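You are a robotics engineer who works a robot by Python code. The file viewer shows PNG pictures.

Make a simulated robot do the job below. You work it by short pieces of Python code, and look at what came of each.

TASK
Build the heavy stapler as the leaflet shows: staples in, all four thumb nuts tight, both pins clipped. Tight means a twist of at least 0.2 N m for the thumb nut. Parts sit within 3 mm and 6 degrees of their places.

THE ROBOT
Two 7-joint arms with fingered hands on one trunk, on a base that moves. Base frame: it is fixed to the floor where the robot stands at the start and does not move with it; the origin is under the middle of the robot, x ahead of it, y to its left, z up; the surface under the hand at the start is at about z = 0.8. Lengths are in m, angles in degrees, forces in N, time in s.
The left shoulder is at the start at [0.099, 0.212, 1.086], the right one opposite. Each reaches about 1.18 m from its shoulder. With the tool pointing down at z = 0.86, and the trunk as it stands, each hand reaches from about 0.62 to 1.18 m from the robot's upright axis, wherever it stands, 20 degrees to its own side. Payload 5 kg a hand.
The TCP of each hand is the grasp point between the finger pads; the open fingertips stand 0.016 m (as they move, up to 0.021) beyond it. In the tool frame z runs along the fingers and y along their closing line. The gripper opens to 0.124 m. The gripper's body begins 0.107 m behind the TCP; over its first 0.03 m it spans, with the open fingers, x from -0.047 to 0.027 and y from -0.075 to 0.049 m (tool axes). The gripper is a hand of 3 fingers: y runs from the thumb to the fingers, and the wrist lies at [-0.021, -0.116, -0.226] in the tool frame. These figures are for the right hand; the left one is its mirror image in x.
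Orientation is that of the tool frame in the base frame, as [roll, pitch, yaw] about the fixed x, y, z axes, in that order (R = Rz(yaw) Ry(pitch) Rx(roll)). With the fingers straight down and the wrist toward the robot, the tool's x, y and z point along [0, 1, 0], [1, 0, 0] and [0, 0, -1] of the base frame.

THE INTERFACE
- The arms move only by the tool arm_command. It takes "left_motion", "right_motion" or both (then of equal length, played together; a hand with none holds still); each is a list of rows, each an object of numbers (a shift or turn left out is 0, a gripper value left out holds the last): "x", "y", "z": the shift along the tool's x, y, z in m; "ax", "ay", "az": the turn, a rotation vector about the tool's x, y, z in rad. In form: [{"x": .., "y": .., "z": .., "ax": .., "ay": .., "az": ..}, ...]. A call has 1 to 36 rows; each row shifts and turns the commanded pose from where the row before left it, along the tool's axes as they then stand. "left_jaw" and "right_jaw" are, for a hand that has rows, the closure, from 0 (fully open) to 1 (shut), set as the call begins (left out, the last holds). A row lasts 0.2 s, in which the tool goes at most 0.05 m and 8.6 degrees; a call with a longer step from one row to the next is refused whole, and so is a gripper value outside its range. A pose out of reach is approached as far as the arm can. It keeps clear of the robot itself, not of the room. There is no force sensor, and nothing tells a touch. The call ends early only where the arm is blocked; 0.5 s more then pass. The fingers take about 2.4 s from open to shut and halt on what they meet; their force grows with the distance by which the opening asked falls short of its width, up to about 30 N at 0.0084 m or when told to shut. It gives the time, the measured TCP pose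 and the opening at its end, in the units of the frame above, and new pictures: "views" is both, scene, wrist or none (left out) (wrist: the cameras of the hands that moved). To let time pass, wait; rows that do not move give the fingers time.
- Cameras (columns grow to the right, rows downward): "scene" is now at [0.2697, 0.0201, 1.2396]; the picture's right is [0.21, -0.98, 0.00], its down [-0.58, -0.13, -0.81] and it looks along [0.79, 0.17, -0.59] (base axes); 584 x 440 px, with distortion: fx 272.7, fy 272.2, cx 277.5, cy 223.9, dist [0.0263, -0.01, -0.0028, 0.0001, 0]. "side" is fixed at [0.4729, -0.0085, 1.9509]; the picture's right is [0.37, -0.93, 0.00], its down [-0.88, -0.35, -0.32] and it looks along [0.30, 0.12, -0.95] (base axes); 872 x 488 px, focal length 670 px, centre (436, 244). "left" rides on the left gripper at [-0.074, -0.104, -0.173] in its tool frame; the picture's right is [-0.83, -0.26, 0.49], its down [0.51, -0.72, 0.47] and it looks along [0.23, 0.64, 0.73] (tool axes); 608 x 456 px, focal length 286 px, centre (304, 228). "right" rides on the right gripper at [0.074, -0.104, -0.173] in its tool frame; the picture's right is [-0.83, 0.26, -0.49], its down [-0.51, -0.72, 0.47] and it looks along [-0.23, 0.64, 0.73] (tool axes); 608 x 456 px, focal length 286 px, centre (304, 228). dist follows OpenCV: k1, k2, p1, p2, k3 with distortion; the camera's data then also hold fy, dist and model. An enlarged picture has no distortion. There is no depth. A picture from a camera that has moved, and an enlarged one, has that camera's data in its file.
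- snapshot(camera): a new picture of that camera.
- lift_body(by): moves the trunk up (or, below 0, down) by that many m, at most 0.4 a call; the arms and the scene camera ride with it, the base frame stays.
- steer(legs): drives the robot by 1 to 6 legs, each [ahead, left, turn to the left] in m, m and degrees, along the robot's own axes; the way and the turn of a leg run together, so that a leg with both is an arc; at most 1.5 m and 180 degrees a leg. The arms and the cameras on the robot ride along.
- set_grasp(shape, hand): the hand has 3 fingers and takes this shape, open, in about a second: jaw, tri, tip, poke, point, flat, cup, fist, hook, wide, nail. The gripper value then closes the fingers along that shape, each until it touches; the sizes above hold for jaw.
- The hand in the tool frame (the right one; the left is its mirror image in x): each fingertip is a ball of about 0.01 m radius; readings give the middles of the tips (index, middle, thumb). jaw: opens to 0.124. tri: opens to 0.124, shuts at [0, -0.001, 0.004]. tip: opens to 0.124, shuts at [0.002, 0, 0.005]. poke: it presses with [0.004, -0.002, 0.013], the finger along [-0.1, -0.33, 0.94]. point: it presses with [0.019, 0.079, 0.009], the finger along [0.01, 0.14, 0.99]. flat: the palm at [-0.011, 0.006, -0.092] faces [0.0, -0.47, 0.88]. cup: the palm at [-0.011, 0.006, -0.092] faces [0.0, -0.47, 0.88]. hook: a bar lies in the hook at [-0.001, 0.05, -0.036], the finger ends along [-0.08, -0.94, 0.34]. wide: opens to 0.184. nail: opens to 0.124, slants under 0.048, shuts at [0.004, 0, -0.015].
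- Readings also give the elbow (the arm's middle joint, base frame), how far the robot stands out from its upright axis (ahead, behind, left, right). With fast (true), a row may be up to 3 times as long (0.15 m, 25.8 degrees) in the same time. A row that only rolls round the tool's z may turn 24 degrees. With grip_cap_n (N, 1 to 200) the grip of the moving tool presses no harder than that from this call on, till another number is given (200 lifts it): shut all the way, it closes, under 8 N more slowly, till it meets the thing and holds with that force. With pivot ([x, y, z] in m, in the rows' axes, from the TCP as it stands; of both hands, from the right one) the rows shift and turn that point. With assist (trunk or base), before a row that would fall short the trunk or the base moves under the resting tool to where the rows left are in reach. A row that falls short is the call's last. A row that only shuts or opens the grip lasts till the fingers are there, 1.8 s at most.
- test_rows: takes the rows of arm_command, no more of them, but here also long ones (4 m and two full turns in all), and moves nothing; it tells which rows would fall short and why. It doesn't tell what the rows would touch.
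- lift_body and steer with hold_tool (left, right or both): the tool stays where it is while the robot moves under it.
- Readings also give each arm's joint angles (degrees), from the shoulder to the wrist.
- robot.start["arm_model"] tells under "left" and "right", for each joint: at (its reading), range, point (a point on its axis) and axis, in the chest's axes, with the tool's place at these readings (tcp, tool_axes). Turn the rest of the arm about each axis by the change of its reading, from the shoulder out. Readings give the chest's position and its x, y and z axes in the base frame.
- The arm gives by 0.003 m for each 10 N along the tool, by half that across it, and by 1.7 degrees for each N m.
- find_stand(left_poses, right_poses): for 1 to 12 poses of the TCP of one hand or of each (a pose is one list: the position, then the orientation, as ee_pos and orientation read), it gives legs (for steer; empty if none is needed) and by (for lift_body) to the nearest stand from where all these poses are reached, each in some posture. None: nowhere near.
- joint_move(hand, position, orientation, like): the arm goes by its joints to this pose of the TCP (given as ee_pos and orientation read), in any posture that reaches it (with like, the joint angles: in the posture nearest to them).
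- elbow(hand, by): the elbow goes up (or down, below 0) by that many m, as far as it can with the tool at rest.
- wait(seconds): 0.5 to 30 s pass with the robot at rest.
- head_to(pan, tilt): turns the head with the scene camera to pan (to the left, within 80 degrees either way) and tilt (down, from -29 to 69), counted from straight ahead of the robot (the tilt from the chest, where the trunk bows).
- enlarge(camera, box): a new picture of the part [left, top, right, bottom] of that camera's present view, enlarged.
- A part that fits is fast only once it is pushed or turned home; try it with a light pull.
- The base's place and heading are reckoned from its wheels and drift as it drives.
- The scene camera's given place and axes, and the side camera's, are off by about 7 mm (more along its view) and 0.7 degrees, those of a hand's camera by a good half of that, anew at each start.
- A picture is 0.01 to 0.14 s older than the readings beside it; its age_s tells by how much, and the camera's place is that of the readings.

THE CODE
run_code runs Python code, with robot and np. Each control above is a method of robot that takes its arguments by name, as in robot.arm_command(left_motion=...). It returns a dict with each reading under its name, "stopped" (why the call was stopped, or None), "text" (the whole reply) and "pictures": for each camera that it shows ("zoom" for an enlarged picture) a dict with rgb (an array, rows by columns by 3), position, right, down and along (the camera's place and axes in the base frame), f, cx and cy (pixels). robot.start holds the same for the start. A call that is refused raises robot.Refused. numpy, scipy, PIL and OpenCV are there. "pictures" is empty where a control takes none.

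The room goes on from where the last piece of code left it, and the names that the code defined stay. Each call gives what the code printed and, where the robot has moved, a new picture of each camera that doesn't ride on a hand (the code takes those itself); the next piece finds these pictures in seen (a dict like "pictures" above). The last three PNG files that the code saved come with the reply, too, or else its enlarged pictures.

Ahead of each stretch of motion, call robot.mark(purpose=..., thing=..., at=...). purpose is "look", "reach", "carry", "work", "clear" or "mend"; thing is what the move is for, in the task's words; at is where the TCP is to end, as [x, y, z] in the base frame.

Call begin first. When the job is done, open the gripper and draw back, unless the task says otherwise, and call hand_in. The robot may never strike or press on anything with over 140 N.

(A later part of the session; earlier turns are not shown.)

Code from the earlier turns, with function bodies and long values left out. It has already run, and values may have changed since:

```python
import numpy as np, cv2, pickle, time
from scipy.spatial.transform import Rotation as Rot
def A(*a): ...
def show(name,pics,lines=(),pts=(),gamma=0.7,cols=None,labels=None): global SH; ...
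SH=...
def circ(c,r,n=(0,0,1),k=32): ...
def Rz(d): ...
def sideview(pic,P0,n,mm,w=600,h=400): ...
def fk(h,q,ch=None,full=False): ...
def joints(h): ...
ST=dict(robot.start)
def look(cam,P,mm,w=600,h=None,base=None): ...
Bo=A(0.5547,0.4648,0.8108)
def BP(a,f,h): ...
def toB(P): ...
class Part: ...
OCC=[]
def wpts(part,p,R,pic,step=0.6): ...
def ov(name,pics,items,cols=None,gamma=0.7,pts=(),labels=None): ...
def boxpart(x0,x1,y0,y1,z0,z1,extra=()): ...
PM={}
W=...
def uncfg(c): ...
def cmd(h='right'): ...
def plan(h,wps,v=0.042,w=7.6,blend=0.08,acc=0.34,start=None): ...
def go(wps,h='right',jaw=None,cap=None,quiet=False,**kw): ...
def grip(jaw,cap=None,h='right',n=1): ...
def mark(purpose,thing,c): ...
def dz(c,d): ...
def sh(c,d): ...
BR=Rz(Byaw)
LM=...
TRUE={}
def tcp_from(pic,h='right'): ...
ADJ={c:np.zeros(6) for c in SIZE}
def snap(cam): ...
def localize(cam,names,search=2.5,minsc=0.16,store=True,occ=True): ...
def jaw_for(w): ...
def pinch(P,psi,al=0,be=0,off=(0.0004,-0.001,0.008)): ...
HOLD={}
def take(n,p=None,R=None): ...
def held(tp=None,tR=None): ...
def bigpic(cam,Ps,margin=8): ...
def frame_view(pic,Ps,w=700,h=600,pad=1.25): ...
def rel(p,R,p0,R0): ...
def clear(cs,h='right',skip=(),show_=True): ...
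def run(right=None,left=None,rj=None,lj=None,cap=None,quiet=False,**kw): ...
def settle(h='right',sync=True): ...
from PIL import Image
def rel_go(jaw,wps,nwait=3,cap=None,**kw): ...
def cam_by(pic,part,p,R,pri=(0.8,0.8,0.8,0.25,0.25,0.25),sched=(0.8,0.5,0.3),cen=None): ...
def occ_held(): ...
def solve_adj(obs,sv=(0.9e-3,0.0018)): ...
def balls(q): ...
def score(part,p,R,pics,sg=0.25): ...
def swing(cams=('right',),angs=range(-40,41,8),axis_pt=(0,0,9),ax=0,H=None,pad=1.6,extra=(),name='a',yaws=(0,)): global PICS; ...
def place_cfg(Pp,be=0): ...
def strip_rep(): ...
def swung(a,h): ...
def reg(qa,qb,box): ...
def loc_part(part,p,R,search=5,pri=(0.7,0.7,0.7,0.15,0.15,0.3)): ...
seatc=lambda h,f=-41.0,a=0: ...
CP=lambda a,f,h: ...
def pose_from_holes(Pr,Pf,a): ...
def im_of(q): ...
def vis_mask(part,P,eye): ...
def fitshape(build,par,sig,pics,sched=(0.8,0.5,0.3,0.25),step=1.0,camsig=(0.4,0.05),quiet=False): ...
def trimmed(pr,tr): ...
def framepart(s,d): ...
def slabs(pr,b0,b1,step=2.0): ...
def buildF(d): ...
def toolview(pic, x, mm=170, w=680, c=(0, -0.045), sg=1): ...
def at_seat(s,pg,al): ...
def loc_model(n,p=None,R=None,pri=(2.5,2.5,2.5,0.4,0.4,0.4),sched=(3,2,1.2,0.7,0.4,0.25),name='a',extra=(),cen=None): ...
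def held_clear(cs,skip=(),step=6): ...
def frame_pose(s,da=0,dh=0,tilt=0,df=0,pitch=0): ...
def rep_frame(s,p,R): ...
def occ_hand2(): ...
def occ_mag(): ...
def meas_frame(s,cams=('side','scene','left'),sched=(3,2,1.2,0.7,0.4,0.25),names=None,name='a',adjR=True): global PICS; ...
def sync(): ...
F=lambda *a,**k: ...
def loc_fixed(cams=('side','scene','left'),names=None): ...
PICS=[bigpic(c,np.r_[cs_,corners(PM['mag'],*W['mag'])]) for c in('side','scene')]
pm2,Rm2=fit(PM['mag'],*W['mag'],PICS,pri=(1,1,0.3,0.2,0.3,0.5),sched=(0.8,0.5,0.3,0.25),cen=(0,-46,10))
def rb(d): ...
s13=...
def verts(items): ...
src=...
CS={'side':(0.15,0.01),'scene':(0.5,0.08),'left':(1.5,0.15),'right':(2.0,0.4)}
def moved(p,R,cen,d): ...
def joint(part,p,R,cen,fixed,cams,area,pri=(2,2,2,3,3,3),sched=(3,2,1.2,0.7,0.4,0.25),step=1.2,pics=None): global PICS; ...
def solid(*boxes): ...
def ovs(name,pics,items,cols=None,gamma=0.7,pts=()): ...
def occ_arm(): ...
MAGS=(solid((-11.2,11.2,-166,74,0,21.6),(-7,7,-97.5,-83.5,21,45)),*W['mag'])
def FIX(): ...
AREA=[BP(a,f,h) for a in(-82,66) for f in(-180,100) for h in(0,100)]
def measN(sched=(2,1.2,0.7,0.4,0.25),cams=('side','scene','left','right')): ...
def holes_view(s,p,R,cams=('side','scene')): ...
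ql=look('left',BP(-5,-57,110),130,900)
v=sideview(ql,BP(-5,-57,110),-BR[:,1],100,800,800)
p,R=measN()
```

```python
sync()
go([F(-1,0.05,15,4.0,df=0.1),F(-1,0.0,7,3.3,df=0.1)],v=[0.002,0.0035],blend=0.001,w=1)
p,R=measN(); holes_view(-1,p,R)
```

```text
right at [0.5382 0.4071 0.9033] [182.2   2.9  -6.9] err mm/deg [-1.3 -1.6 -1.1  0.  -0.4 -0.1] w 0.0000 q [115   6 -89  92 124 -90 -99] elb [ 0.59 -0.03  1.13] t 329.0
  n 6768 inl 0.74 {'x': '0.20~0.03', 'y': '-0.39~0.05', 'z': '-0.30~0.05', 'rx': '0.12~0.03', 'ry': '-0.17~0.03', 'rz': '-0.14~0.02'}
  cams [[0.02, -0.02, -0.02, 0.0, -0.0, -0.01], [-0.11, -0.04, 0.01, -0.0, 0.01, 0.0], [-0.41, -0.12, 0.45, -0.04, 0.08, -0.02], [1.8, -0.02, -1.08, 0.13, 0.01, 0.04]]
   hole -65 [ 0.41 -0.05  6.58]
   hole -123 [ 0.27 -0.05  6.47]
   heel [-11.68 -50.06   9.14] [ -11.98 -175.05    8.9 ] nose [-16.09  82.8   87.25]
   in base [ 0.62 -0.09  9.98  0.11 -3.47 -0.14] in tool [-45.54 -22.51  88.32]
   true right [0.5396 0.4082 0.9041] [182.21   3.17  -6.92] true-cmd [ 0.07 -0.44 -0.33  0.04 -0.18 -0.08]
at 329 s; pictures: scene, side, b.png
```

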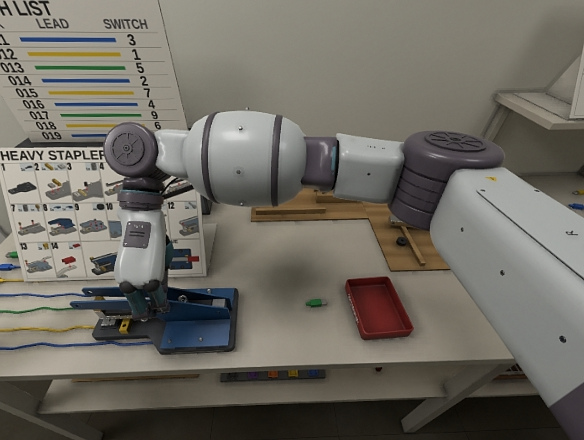

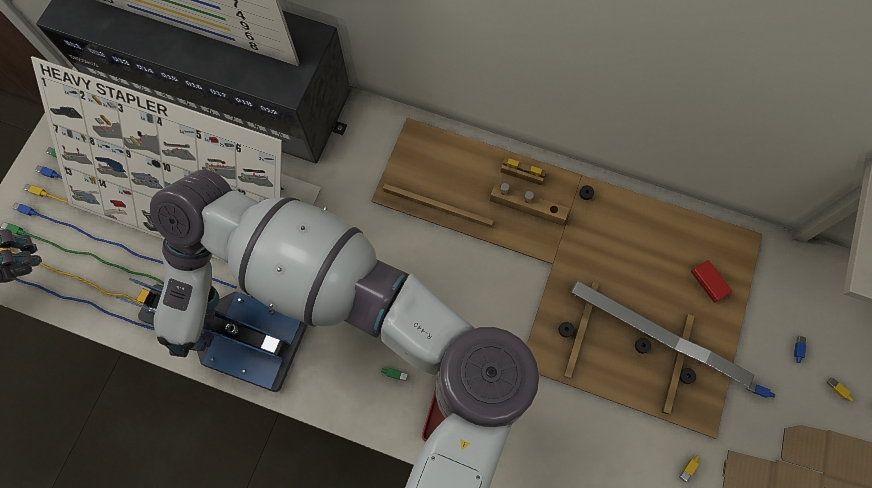

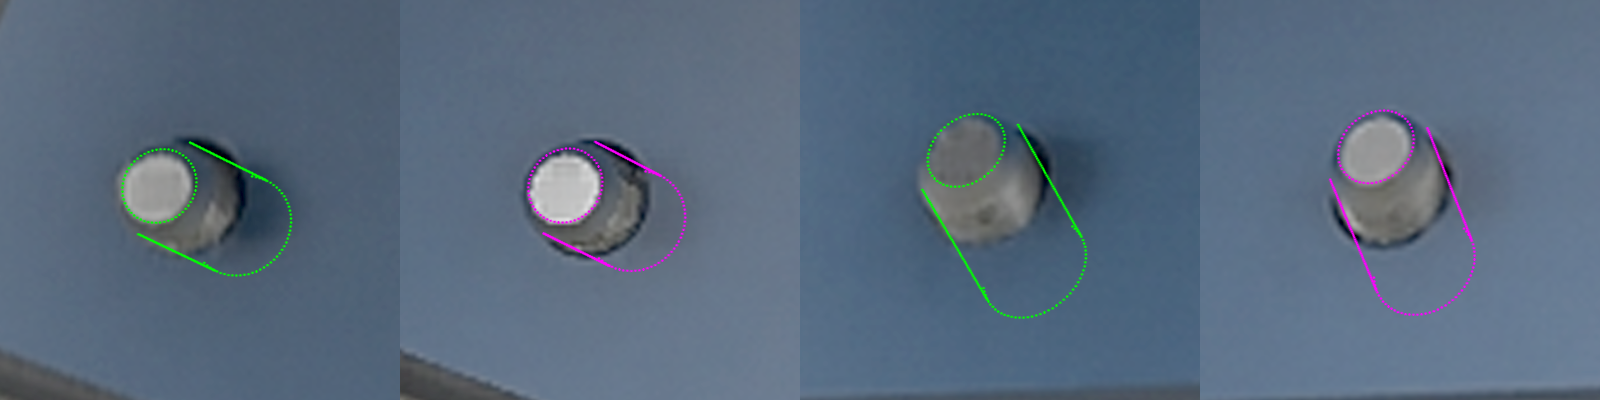

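```python
sync()
go([F(-1,0.0,0.7,1.5,df=0.2)],v=0.003,w=1)
c=cmd(); up=sh(c,A(0,0,0.045)); mark('clear','side frame',up)
rel_go(jaw_for(0.0105),[up],nwait=4,v=0.02); print(ST['right_fingertips'])
HOLD.clear()
ADJ['right']=np.zeros(6); TRUE['right']=tcp_from(snap('right')); occ_arm(); ADJ['side']=np.zeros(6)
def both_frames(cams=('side','scene','left','right'),sched=(2,1.2,0.7,0.4,0.25),name='a',extra=[]):
    global PICS
    PICS=[bigpic(c,AREA) for c in cams]
    def bd(d):
        out=[]
        for s,k in((-1,'N'),(1,'F')):
            p0,R0=frame_pose(s); out.append((PM['frame'+k],*moved(p0,R0,(s*54,-94,0),dict(x=d['x'+k],y=d['y'+k],z=d['z'+k],rx=0,ry=d['t'+k],rz=d['r'+k]))))
        return out+FIX()[1:]+extra
    par={a+k:0. for k in 'NF' for a in 'xyztr'}; sig={k:{'x':.6,'y':.6,'z':.1,'t':.1,'r':1}[k[0]] for k in par}
    for s,k in((-1,'N'),(1,'F')):
        r_=rel(*W['frame'+k],Bo,BR); par['r'+k]=r_[5] if abs(r_[5])<3 else 0
    o,adjs=fitshape(bd,par,sig,PICS,sched=sched,step=1.2,camsig=[CS[c] for c in cams])
    for q,a,c in zip(PICS,adjs,cams): q.adj=a; ADJ[c]=a.copy()
    if 'right' in cams: TRUE['right']=tcp_from(PICS[list(cams).index('right')])
    it=bd(o); W['frameN']=it[0][1:]; W['frameF']=it[1][1:]; rep_frame(-1,*W['frameN']); rep_frame(1,*W['frameF'])
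    ovs(name,[frame_view(q,AREA,800,560,1.0) for q in PICS],it,cols=2)
both_frames(); settle(sync=False)
```

```text
right at [0.5413 0.409  0.8954] [182.4   5.   -6.7] err mm/deg [-0.8  0.2 -1.5  0.1 -0.1  0.1] w 0.0000 q [ 114    6  -89   90  125  -91 -100] elb [ 0.59 -0.03  1.12] t 329.9
right at [0.5415 0.4083 0.9399] [182.3   5.   -6.5] err mm/deg [-0.6 -0.5 -2.  -0.  -0.1  0.3] w 0.0108 q [116   6 -87  90 128 -92 -99] elb [ 0.59 -0.03  1.15] t 332.7
[[0.0134, 0.0153, 0.0044], [-0.0122, 0.0154, 0.005], [0.0004, -0.0173, 0.0041]]
  n 7181 inl 0.77 {'xN': '-0.82~0.05', 'yN': '0.41~0.05', 'zN': '-0.13~0.05', 'tN': '0.07~0.03', 'rN': '0.55~0.02', 'xF': '0.25~0.05', 'yF': '-0.66~0.06', 'zF': '-0.18~0.06', 'tF': '-0.03~0.04', 'rF': '-1.04~0.02'}
  cams [[0.06, 0.05, -0.05, -0.0, 0.0, -0.0], [0.17, -0.11, -0.16, -0.04, 0.03, 0.07], [-0.47, -0.37, -0.4, -0.02, 0.04, 0.03], [-0.61, 0.52, 0.24, 0.25, 0.18, -0.05]]
   hole -65 [-1.08  0.43 -0.13]
   hole -123 [-0.53  0.44 -0.13]
   heel [-13.28 -49.07  -0.18] [ -12.08 -174.06   -0.18] nose [-14.46  83.92  77.83]
   hole -65 [ 0.75 -0.67 -0.18]
   hole -123 [-0.3  -0.66 -0.18]
   heel [ 13.38 -49.81  -0.2 ] [  11.11 -174.79   -0.2 ] nose [15.74 83.17 77.8 ]
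   true right [0.5428 0.4089 0.9431] [182.43   5.13  -6.85] true-cmd [ 0.73  0.11  1.18  0.08 -0.01 -0.03]
at 333 s; pictures: scene, side, a.png
```

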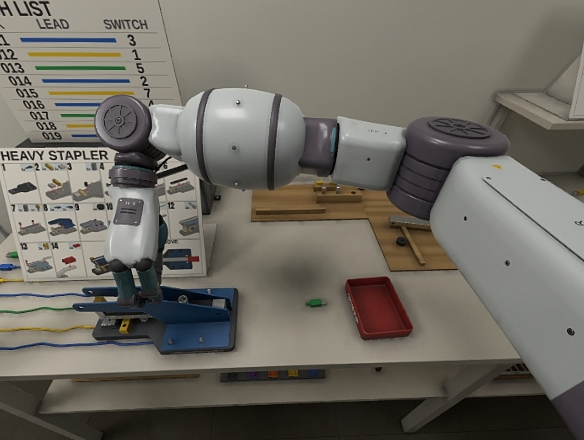

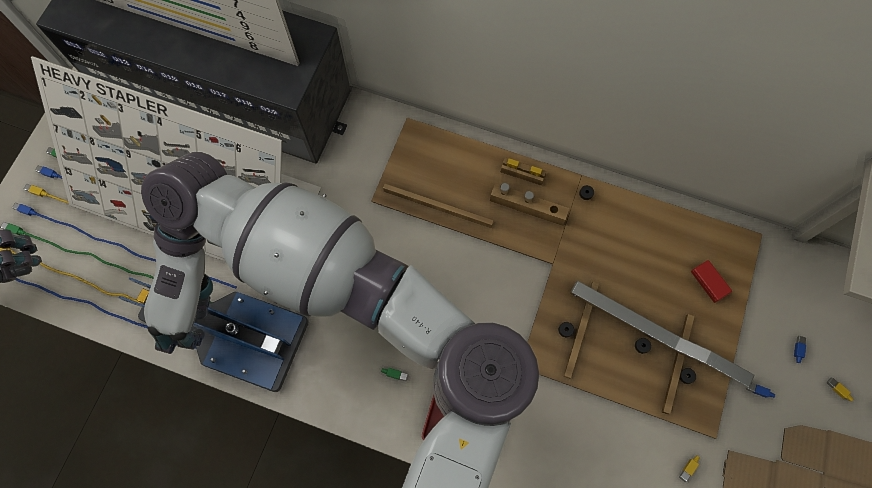

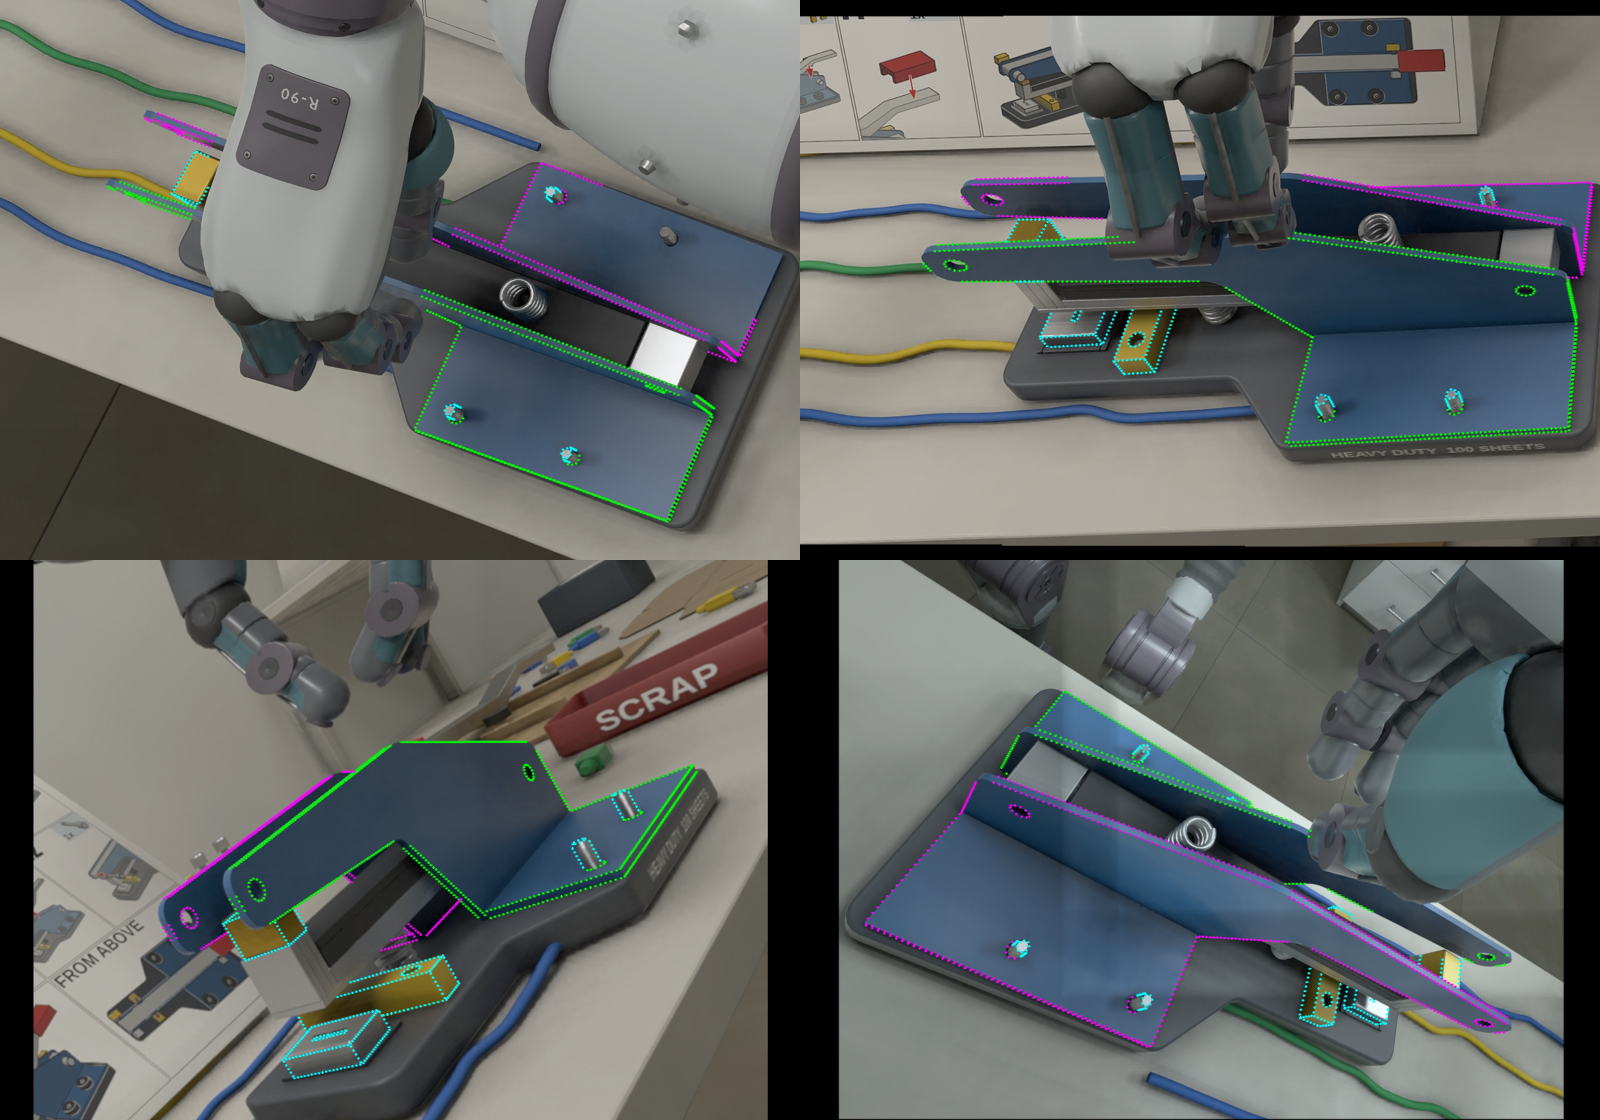

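```python
sync()
gq=pinch(BP(0.15,66,76),182.03,2.5,0,off=(0,-0.0007,0.004))
mark('work','side frames',gq)
cs=plan('right',[dz(gq,0.05),gq],v=[0.03,0.018],blend=0.025); clear(cs)
run(right=[cmd()]+cs[:-3],rj=jaw_for(0.050)) if False else None
go([dz(gq,0.042)],jaw=jaw_for(0.050),v=0.025)
print(ST['right_gripper_width'],ST['right_fingertips'])
ADJ['right']=np.zeros(6); TRUE['right']=tcp_from(snap('right')); occ_arm(); ADJ['side']=np.zeros(6)
both_frames(sched=(3,2,1.2,0.7,0.4,0.25)); settle(sync=False)
```

```text
clear {'magazine': (-0.01, 'tip', 8), 'frameFseat': (-0.001, 'tip', 7)} q [ 116  -13  -92   68  125  -95 -100] ikerr 0.0
right at [0.55   0.53   0.9321] [182.2   2.6   0.5] err mm/deg [-2.  -0.7 -0.7  0.2  0.1  0.5] w 0.0498 q [119 -13 -90  69 126 -97 -98] elb [0.57 0.12 1.16] t 334.6
0.0498 [[0.0134, 0.0351, 0.005], [-0.0124, 0.0352, 0.0055], [0.0001, -0.0353, 0.0032]]
  n 7820 inl 0.80 {'xN': '-0.81~0.04', 'yN': '0.33~0.05', 'zN': '-0.12~0.05', 'tN': '0.07~0.03', 'rN': '0.56~0.02', 'xF': '0.20~0.05', 'yF': '-0.79~0.05', 'zF': '-0.12~0.06', 'tF': '-0.02~0.03', 'rF': '-1.04~0.02'}
  cams [[0.08, 0.07, 0.0, -0.0, 0.01, -0.0], [0.19, -0.23, -0.16, -0.01, -0.01, -0.0], [-0.67, 3.25, 0.43, 0.01, 0.07, 0.08], [1.1, 0.42, -1.24, 0.07, 0.28, -0.12]]
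   hole -65 [-1.08  0.36 -0.12]
   hole -123 [-0.52  0.36 -0.12]
   heel [-13.28 -49.14  -0.16] [ -12.06 -174.13   -0.17] nose [-14.48  83.85  77.84]
   hole -65 [ 0.7  -0.8  -0.12]
   hole -123 [-0.35 -0.79 -0.12]
   heel [ 13.33 -49.94  -0.13] [  11.06 -174.92   -0.13] nose [15.72 83.03 77.87]
   true right [0.5511 0.532  0.9334] [182.1    2.66  -0.03] true-cmd [-0.87  1.23  0.57  0.07  0.16 -0.03]
at 335 s; pictures: scene, side, a.png
```

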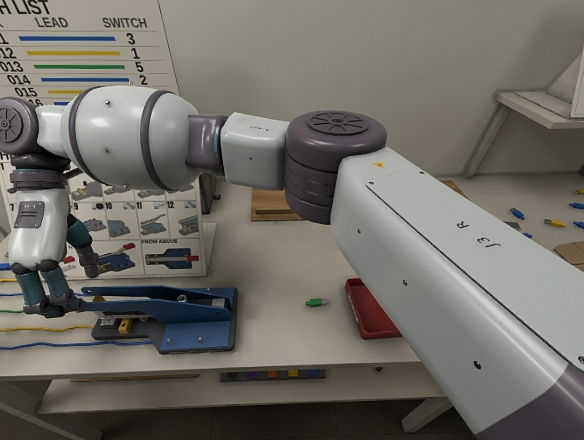

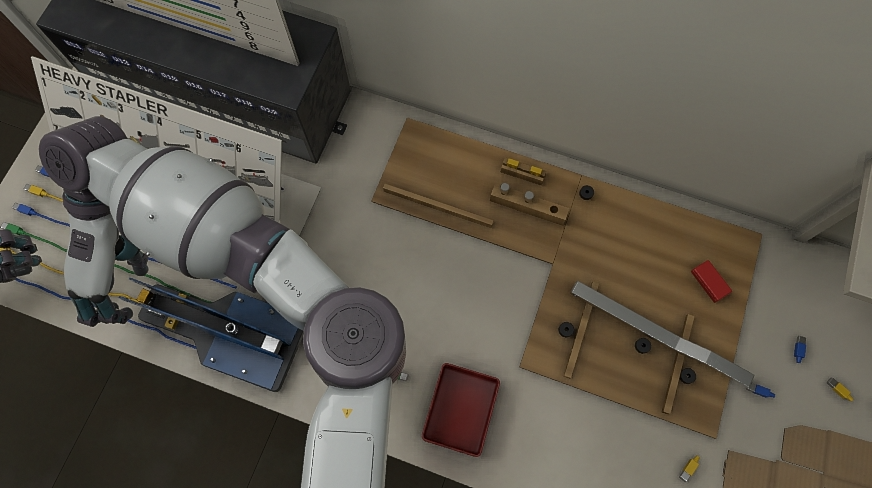

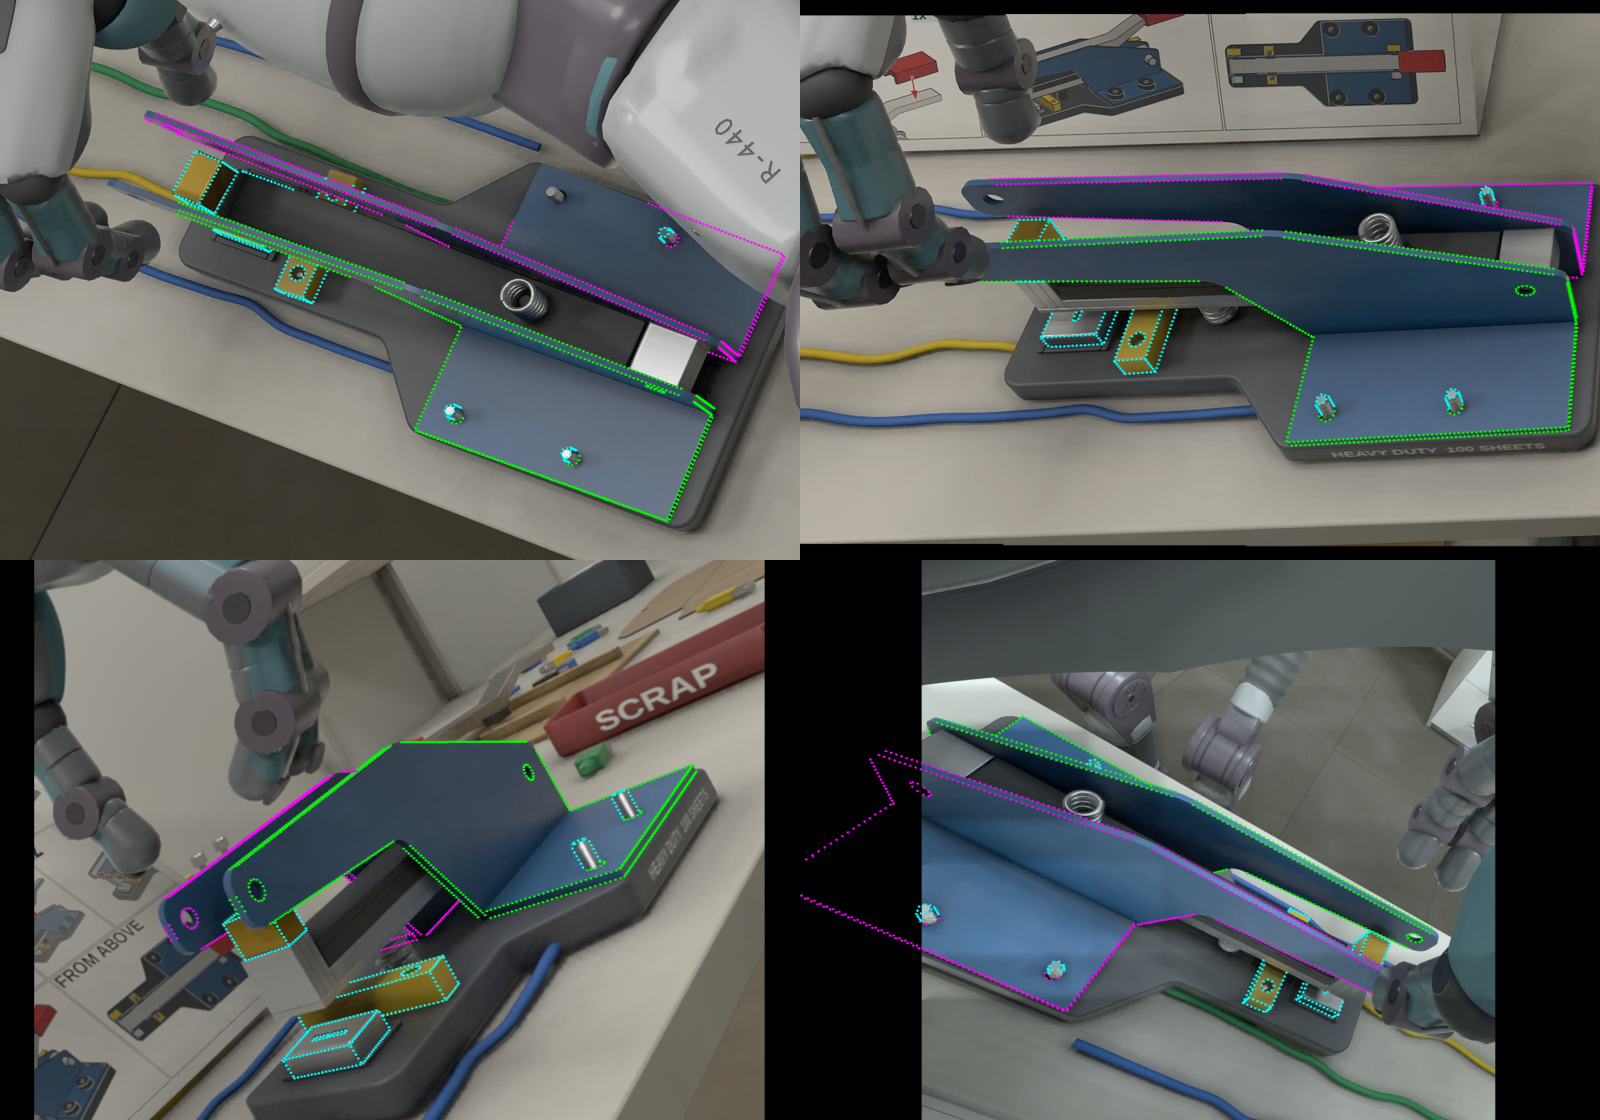

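```python
sync()
go([dz(gq,0.025),gq],v=0.015,blend=0.01)
grip(jaw_for(0.0325),cap=10)
def both_frames(cams=('side','scene','left','right'),sched=(2,1.2,0.7,0.4,0.25),name='a',extra=[],tsig=0.1):
    global PICS,FP
    ADJ['right']=np.zeros(6); TRUE['right']=tcp_from(snap('right')); occ_arm(); ADJ['side']=np.zeros(6)
    PICS=[bigpic(c,AREA) for c in cams]
    def bd(d):
        out=[]
        for s,k in((-1,'N'),(1,'F')):
            p0,R0=frame_pose(s); out.append((PM['frame'+k],*moved(p0,R0,(s*12.2,-94,0),dict(x=d['x'+k],y=d['y'+k],z=d['z'+k],rx=0,ry=d['t'+k],rz=d['r'+k]))))
        return out+FIX()[1:]+extra
    par={a+k:0. for k in 'NF' for a in 'xyztr'}; sig={k:{'x':.6,'y':.6,'z':.1,'t':tsig,'r':1}[k[0]] for k in par}
    o,adjs=fitshape(bd,par,sig,PICS,sched=sched,step=1.2,camsig=[CS[c] for c in cams])
    for q,a,c in zip(PICS,adjs,cams): q.adj=a; ADJ[c]=a.copy()
    if 'right' in cams: TRUE['right']=tcp_from(PICS[list(cams).index('right')])
    it=bd(o); W['frameN']=it[0][1:]; W['frameF']=it[1][1:]; rep_frame(-1,*W['frameN']); rep_frame(1,*W['frameF'])
    ovs(name,[frame_view(q,AREA,800,560,1.0) for q in PICS],it,cols=2)
both_frames(sched=(4,3,2,1.2,0.7,0.4,0.25),tsig=2); settle(sync=False); print(toB(TRUE['right'][0]))
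```

```text
right at [0.5528 0.529  0.8891] [181.9   2.4   0.3] err mm/deg [ 0.8 -1.7 -1.7 -0.1 -0.1  0.3] w 0.0498 q [ 116  -13  -92   68  124  -95 -100] elb [0.57 0.13 1.14] t 335.8
right at [0.5528 0.529  0.8888] [182.    2.4   0.3] err mm/deg [ 0.8 -1.7 -2.  -0.  -0.1  0.3] w 0.0323 q [ 116  -13  -92   68  124  -95 -100] elb [0.57 0.13 1.14] t 337.3
   tips [[13.3, 27.2, 5.1], [-11.8, 27.7, 4.8], [-0.2, -30.6, 3.7]]
  n 6713 inl 0.81 {'xN': '-0.70~0.05', 'yN': '0.63~0.05', 'zN': '-0.12~0.05', 'tN': '0.07~0.03', 'rN': '0.21~0.02', 'xF': '-0.19~0.06', 'yF': '-0.27~0.05', 'zF': '-0.09~0.05', 'tF': '0.01~0.04', 'rF': '0.79~0.02'}
  cams [[0.07, 0.05, -0.0, -0.0, 0.01, -0.0], [-0.06, -0.0, 0.2, -0.02, 0.0, 0.02], [-0.18, -0.11, 0.43, -0.01, 0.05, -0.01], [1.42, 0.1, 0.17, -0.02, 0.32, -0.07]]
   hole -65 [-0.78  0.5  -0.07]
   hole -123 [-0.57  0.5  -0.07]
   heel [-12.89 -49.25  -0.12] [ -12.43 -174.25   -0.13] nose [-13.28  83.75  77.88]
   hole -65 [-0.61  0.31 -0.1 ]
   hole -123 [ 0.2   0.31 -0.1 ]
   heel [ 11.54 -50.17  -0.09] [  13.27 -175.16   -0.09] nose [ 9.71 82.81 77.91]
   true right [0.5529 0.531  0.8899] [182.13   2.61  -0.08] true-cmd [ 0.88  0.26 -0.93  0.1   0.11 -0.08]
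[ 0.5137 66.2319 79.1013]
at 337 s; pictures: scene, side, a.png
```

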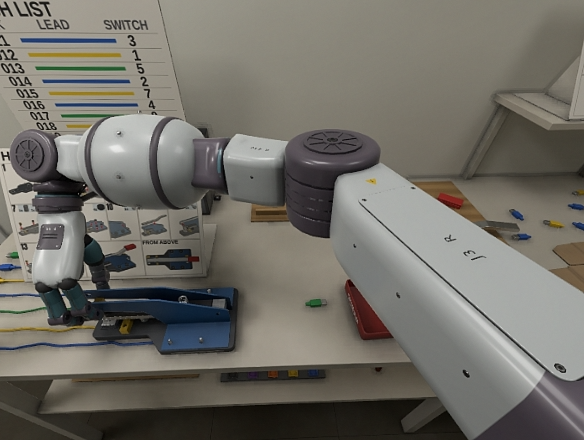

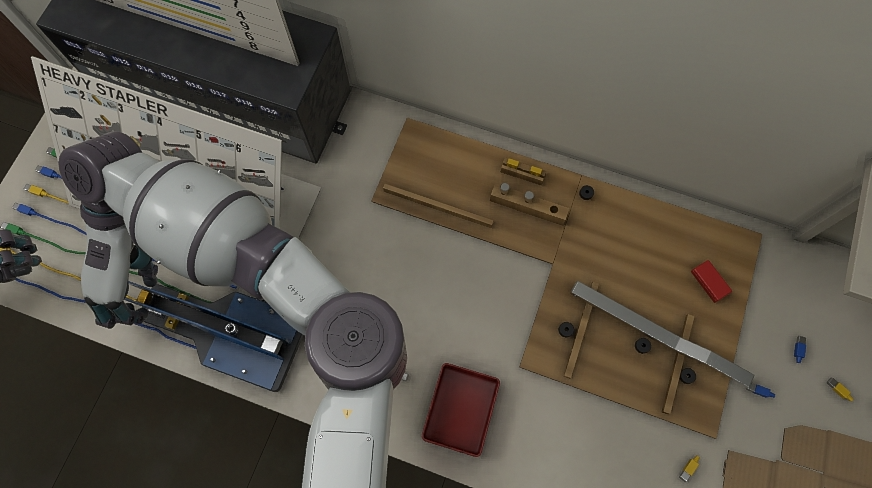

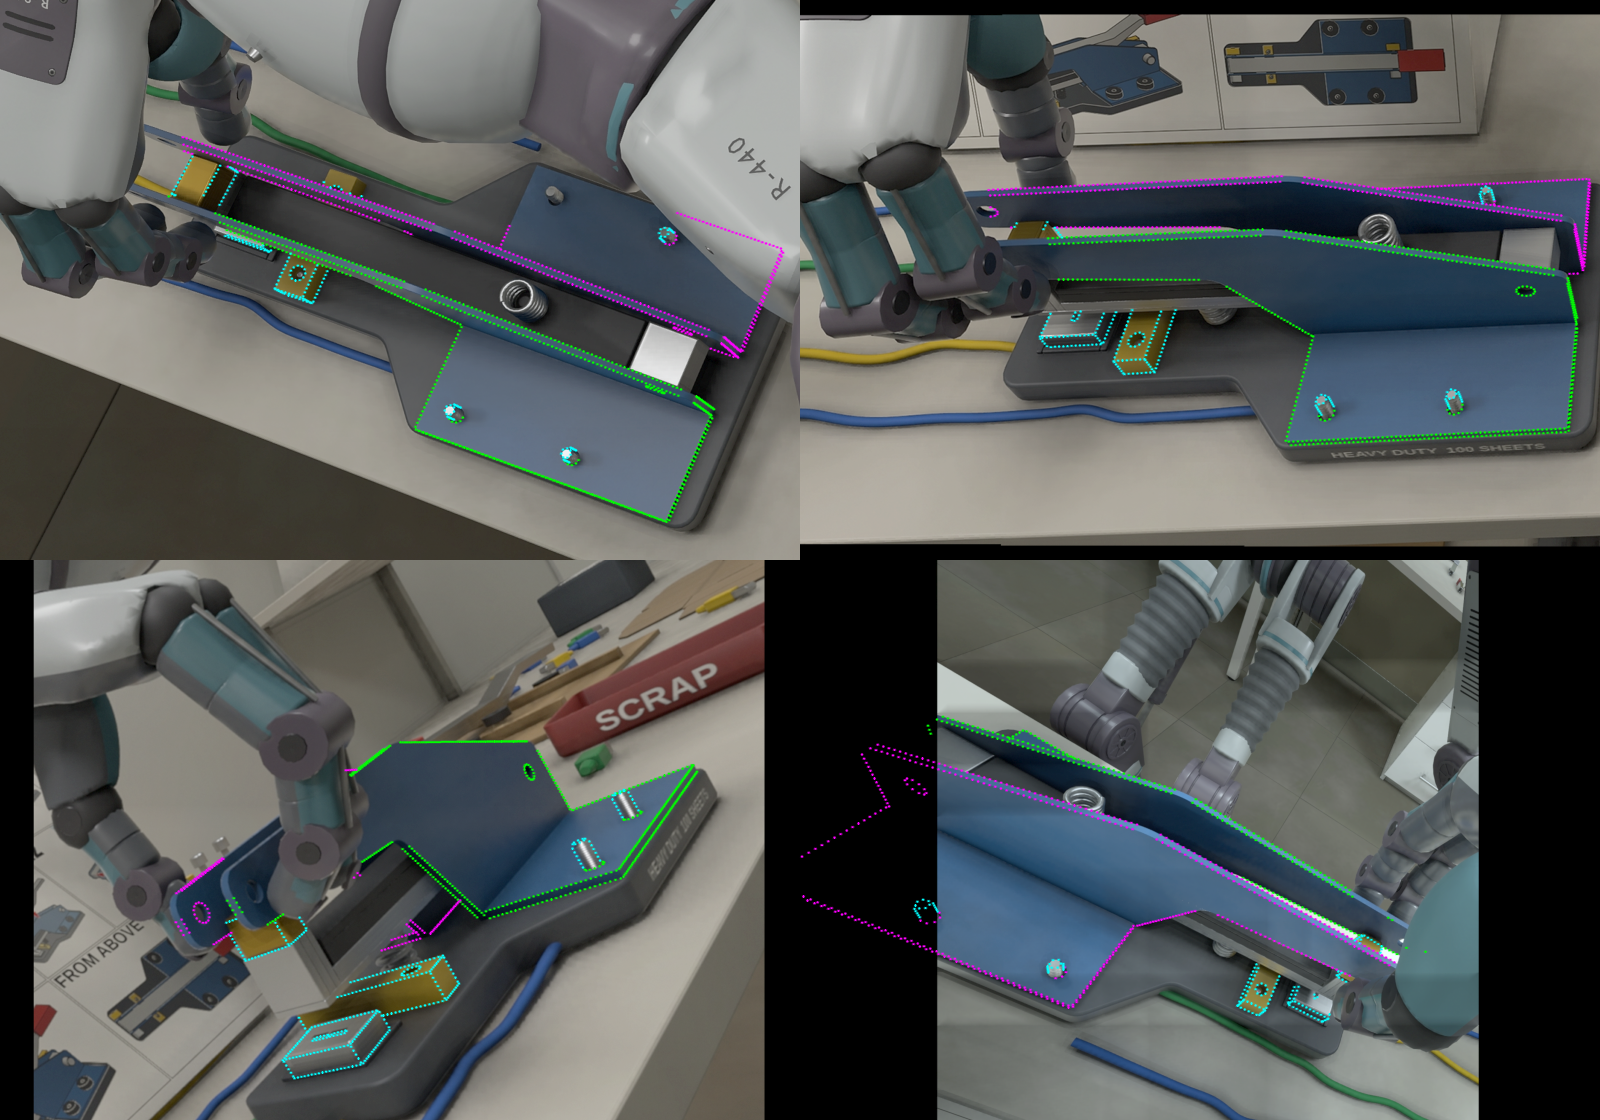

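```python
Pq=BP(0,66,80)
show('a',[look(c,Pq,110,700,600) for c in('side','left','right','scene')],cols=2)
```

```text
at 337 s; pictures: a.png
```

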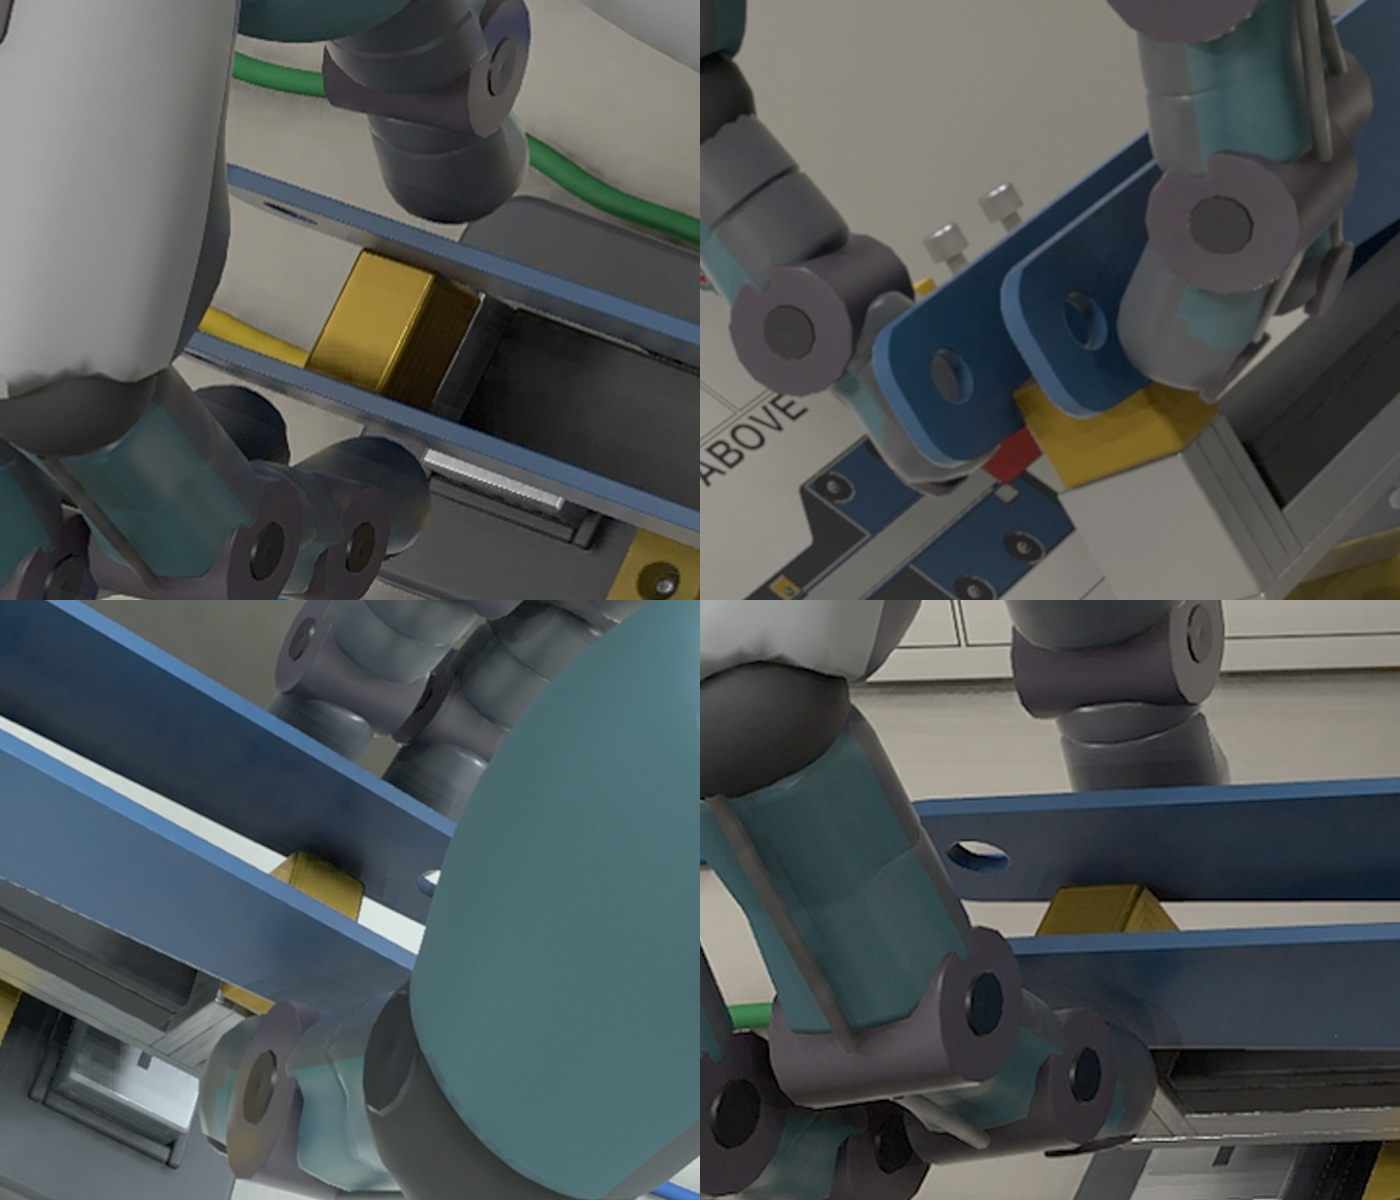

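```python
sync()
TH=(0,-0.0300,0.0087)
def thumb_at(a,f,h,al=-14): return pinch(BP(a,f,h),182.03,al,0,off=TH)
mark('mend','side frame',thumb_at(0,60,92))
c=cmd()
go([sh(c,A(-0.002,0,0.004)),sh(c,A(-0.003,0,0.038)),thumb_at(-2.5,60,112),thumb_at(-2.5,60,106)],v=0.015,w=5,blend=[0.002,0.008,0.003])
both_frames(sched=(3,2,1.2,0.7,0.4,0.25),name='b'); settle(sync=False)
tp,tR=TRUE['right']; Pt=tp+tR@A(*TH); print(toB(Pt),ST['right_fingertips'])
def gapview(f=60):
    ql=look('left',BP(0,f,100),110,900); v=sideview(ql,BP(0,f,100),-BR[:,1],70,700,700)
    tp,tR=TRUE['right']; Pt=tp+tR@A(*TH); L=[(circ(Pt,0.0105,Pt-ql.pose()[0]),1)]
    for s,k in((-1,'frameN'),(1,'frameF')):
        p,R=W[k]; L.append(np.array([p+R@A(s*a,f,h)*1e-3 for a,h in((12.2,64),(12.2,90),(15.2,90),(15.2,64))]))
    show('a',[v,look('side',BP(0,f,95),70,700)],lines=L)
gapview()
```

```text
right at [0.5179 0.5202 0.9156] [181.9 -14.3   0.5] err mm/deg [-1.  -3.3 -2.4 -0.1 -0.3  0.5] w 0.0336 q [122 -10 -93  86 114 -86 -88] elb [0.58 0.1  1.19] t 339.4
  n 6463 inl 0.78 {'xN': '-0.50~0.06', 'yN': '0.52~0.05', 'zN': '-0.14~0.05', 'tN': '0.02~0.04', 'rN': '0.21~0.02', 'xF': '-0.07~0.06', 'yF': '-0.26~0.06', 'zF': '-0.10~0.06', 'tF': '0.03~0.04', 'rF': '0.84~0.03'}
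  cams [[0.1, 0.01, 0.02, 0.0, 0.01, -0.0], [0.02, -0.17, 0.19, -0.0, -0.01, -0.03], [-0.15, 0.16, -0.08, -0.02, -0.02, -0.01], [1.75, -0.41, 0.54, 0.18, 0.2, 0.01]]
   hole -65 [-0.59  0.39 -0.13]
   hole -123 [-0.37  0.39 -0.13]
   heel [-12.69 -49.36  -0.14] [ -12.23 -174.36   -0.14] nose [-13.15  83.64  77.86]
   hole -65 [-0.51  0.35 -0.12]
   hole -123 [ 0.34  0.36 -0.12]
   heel [ 11.63 -50.16  -0.1 ] [  13.46 -175.15   -0.1 ] nose [ 9.72 82.82 77.9 ]
   true right [0.517  0.5224 0.9168] [182.15 -14.09   0.28] true-cmd [-1.9  -1.21 -1.15  0.12 -0.09  0.28]
[ -4.441   58.8872 104.8959] [[0.0115, 0.0271, 0.0047], [-0.0118, 0.0277, 0.0048], [0.0003, -0.0285, 0.0045]]
at 339 s; pictures: scene, side, b.png, a.png
```

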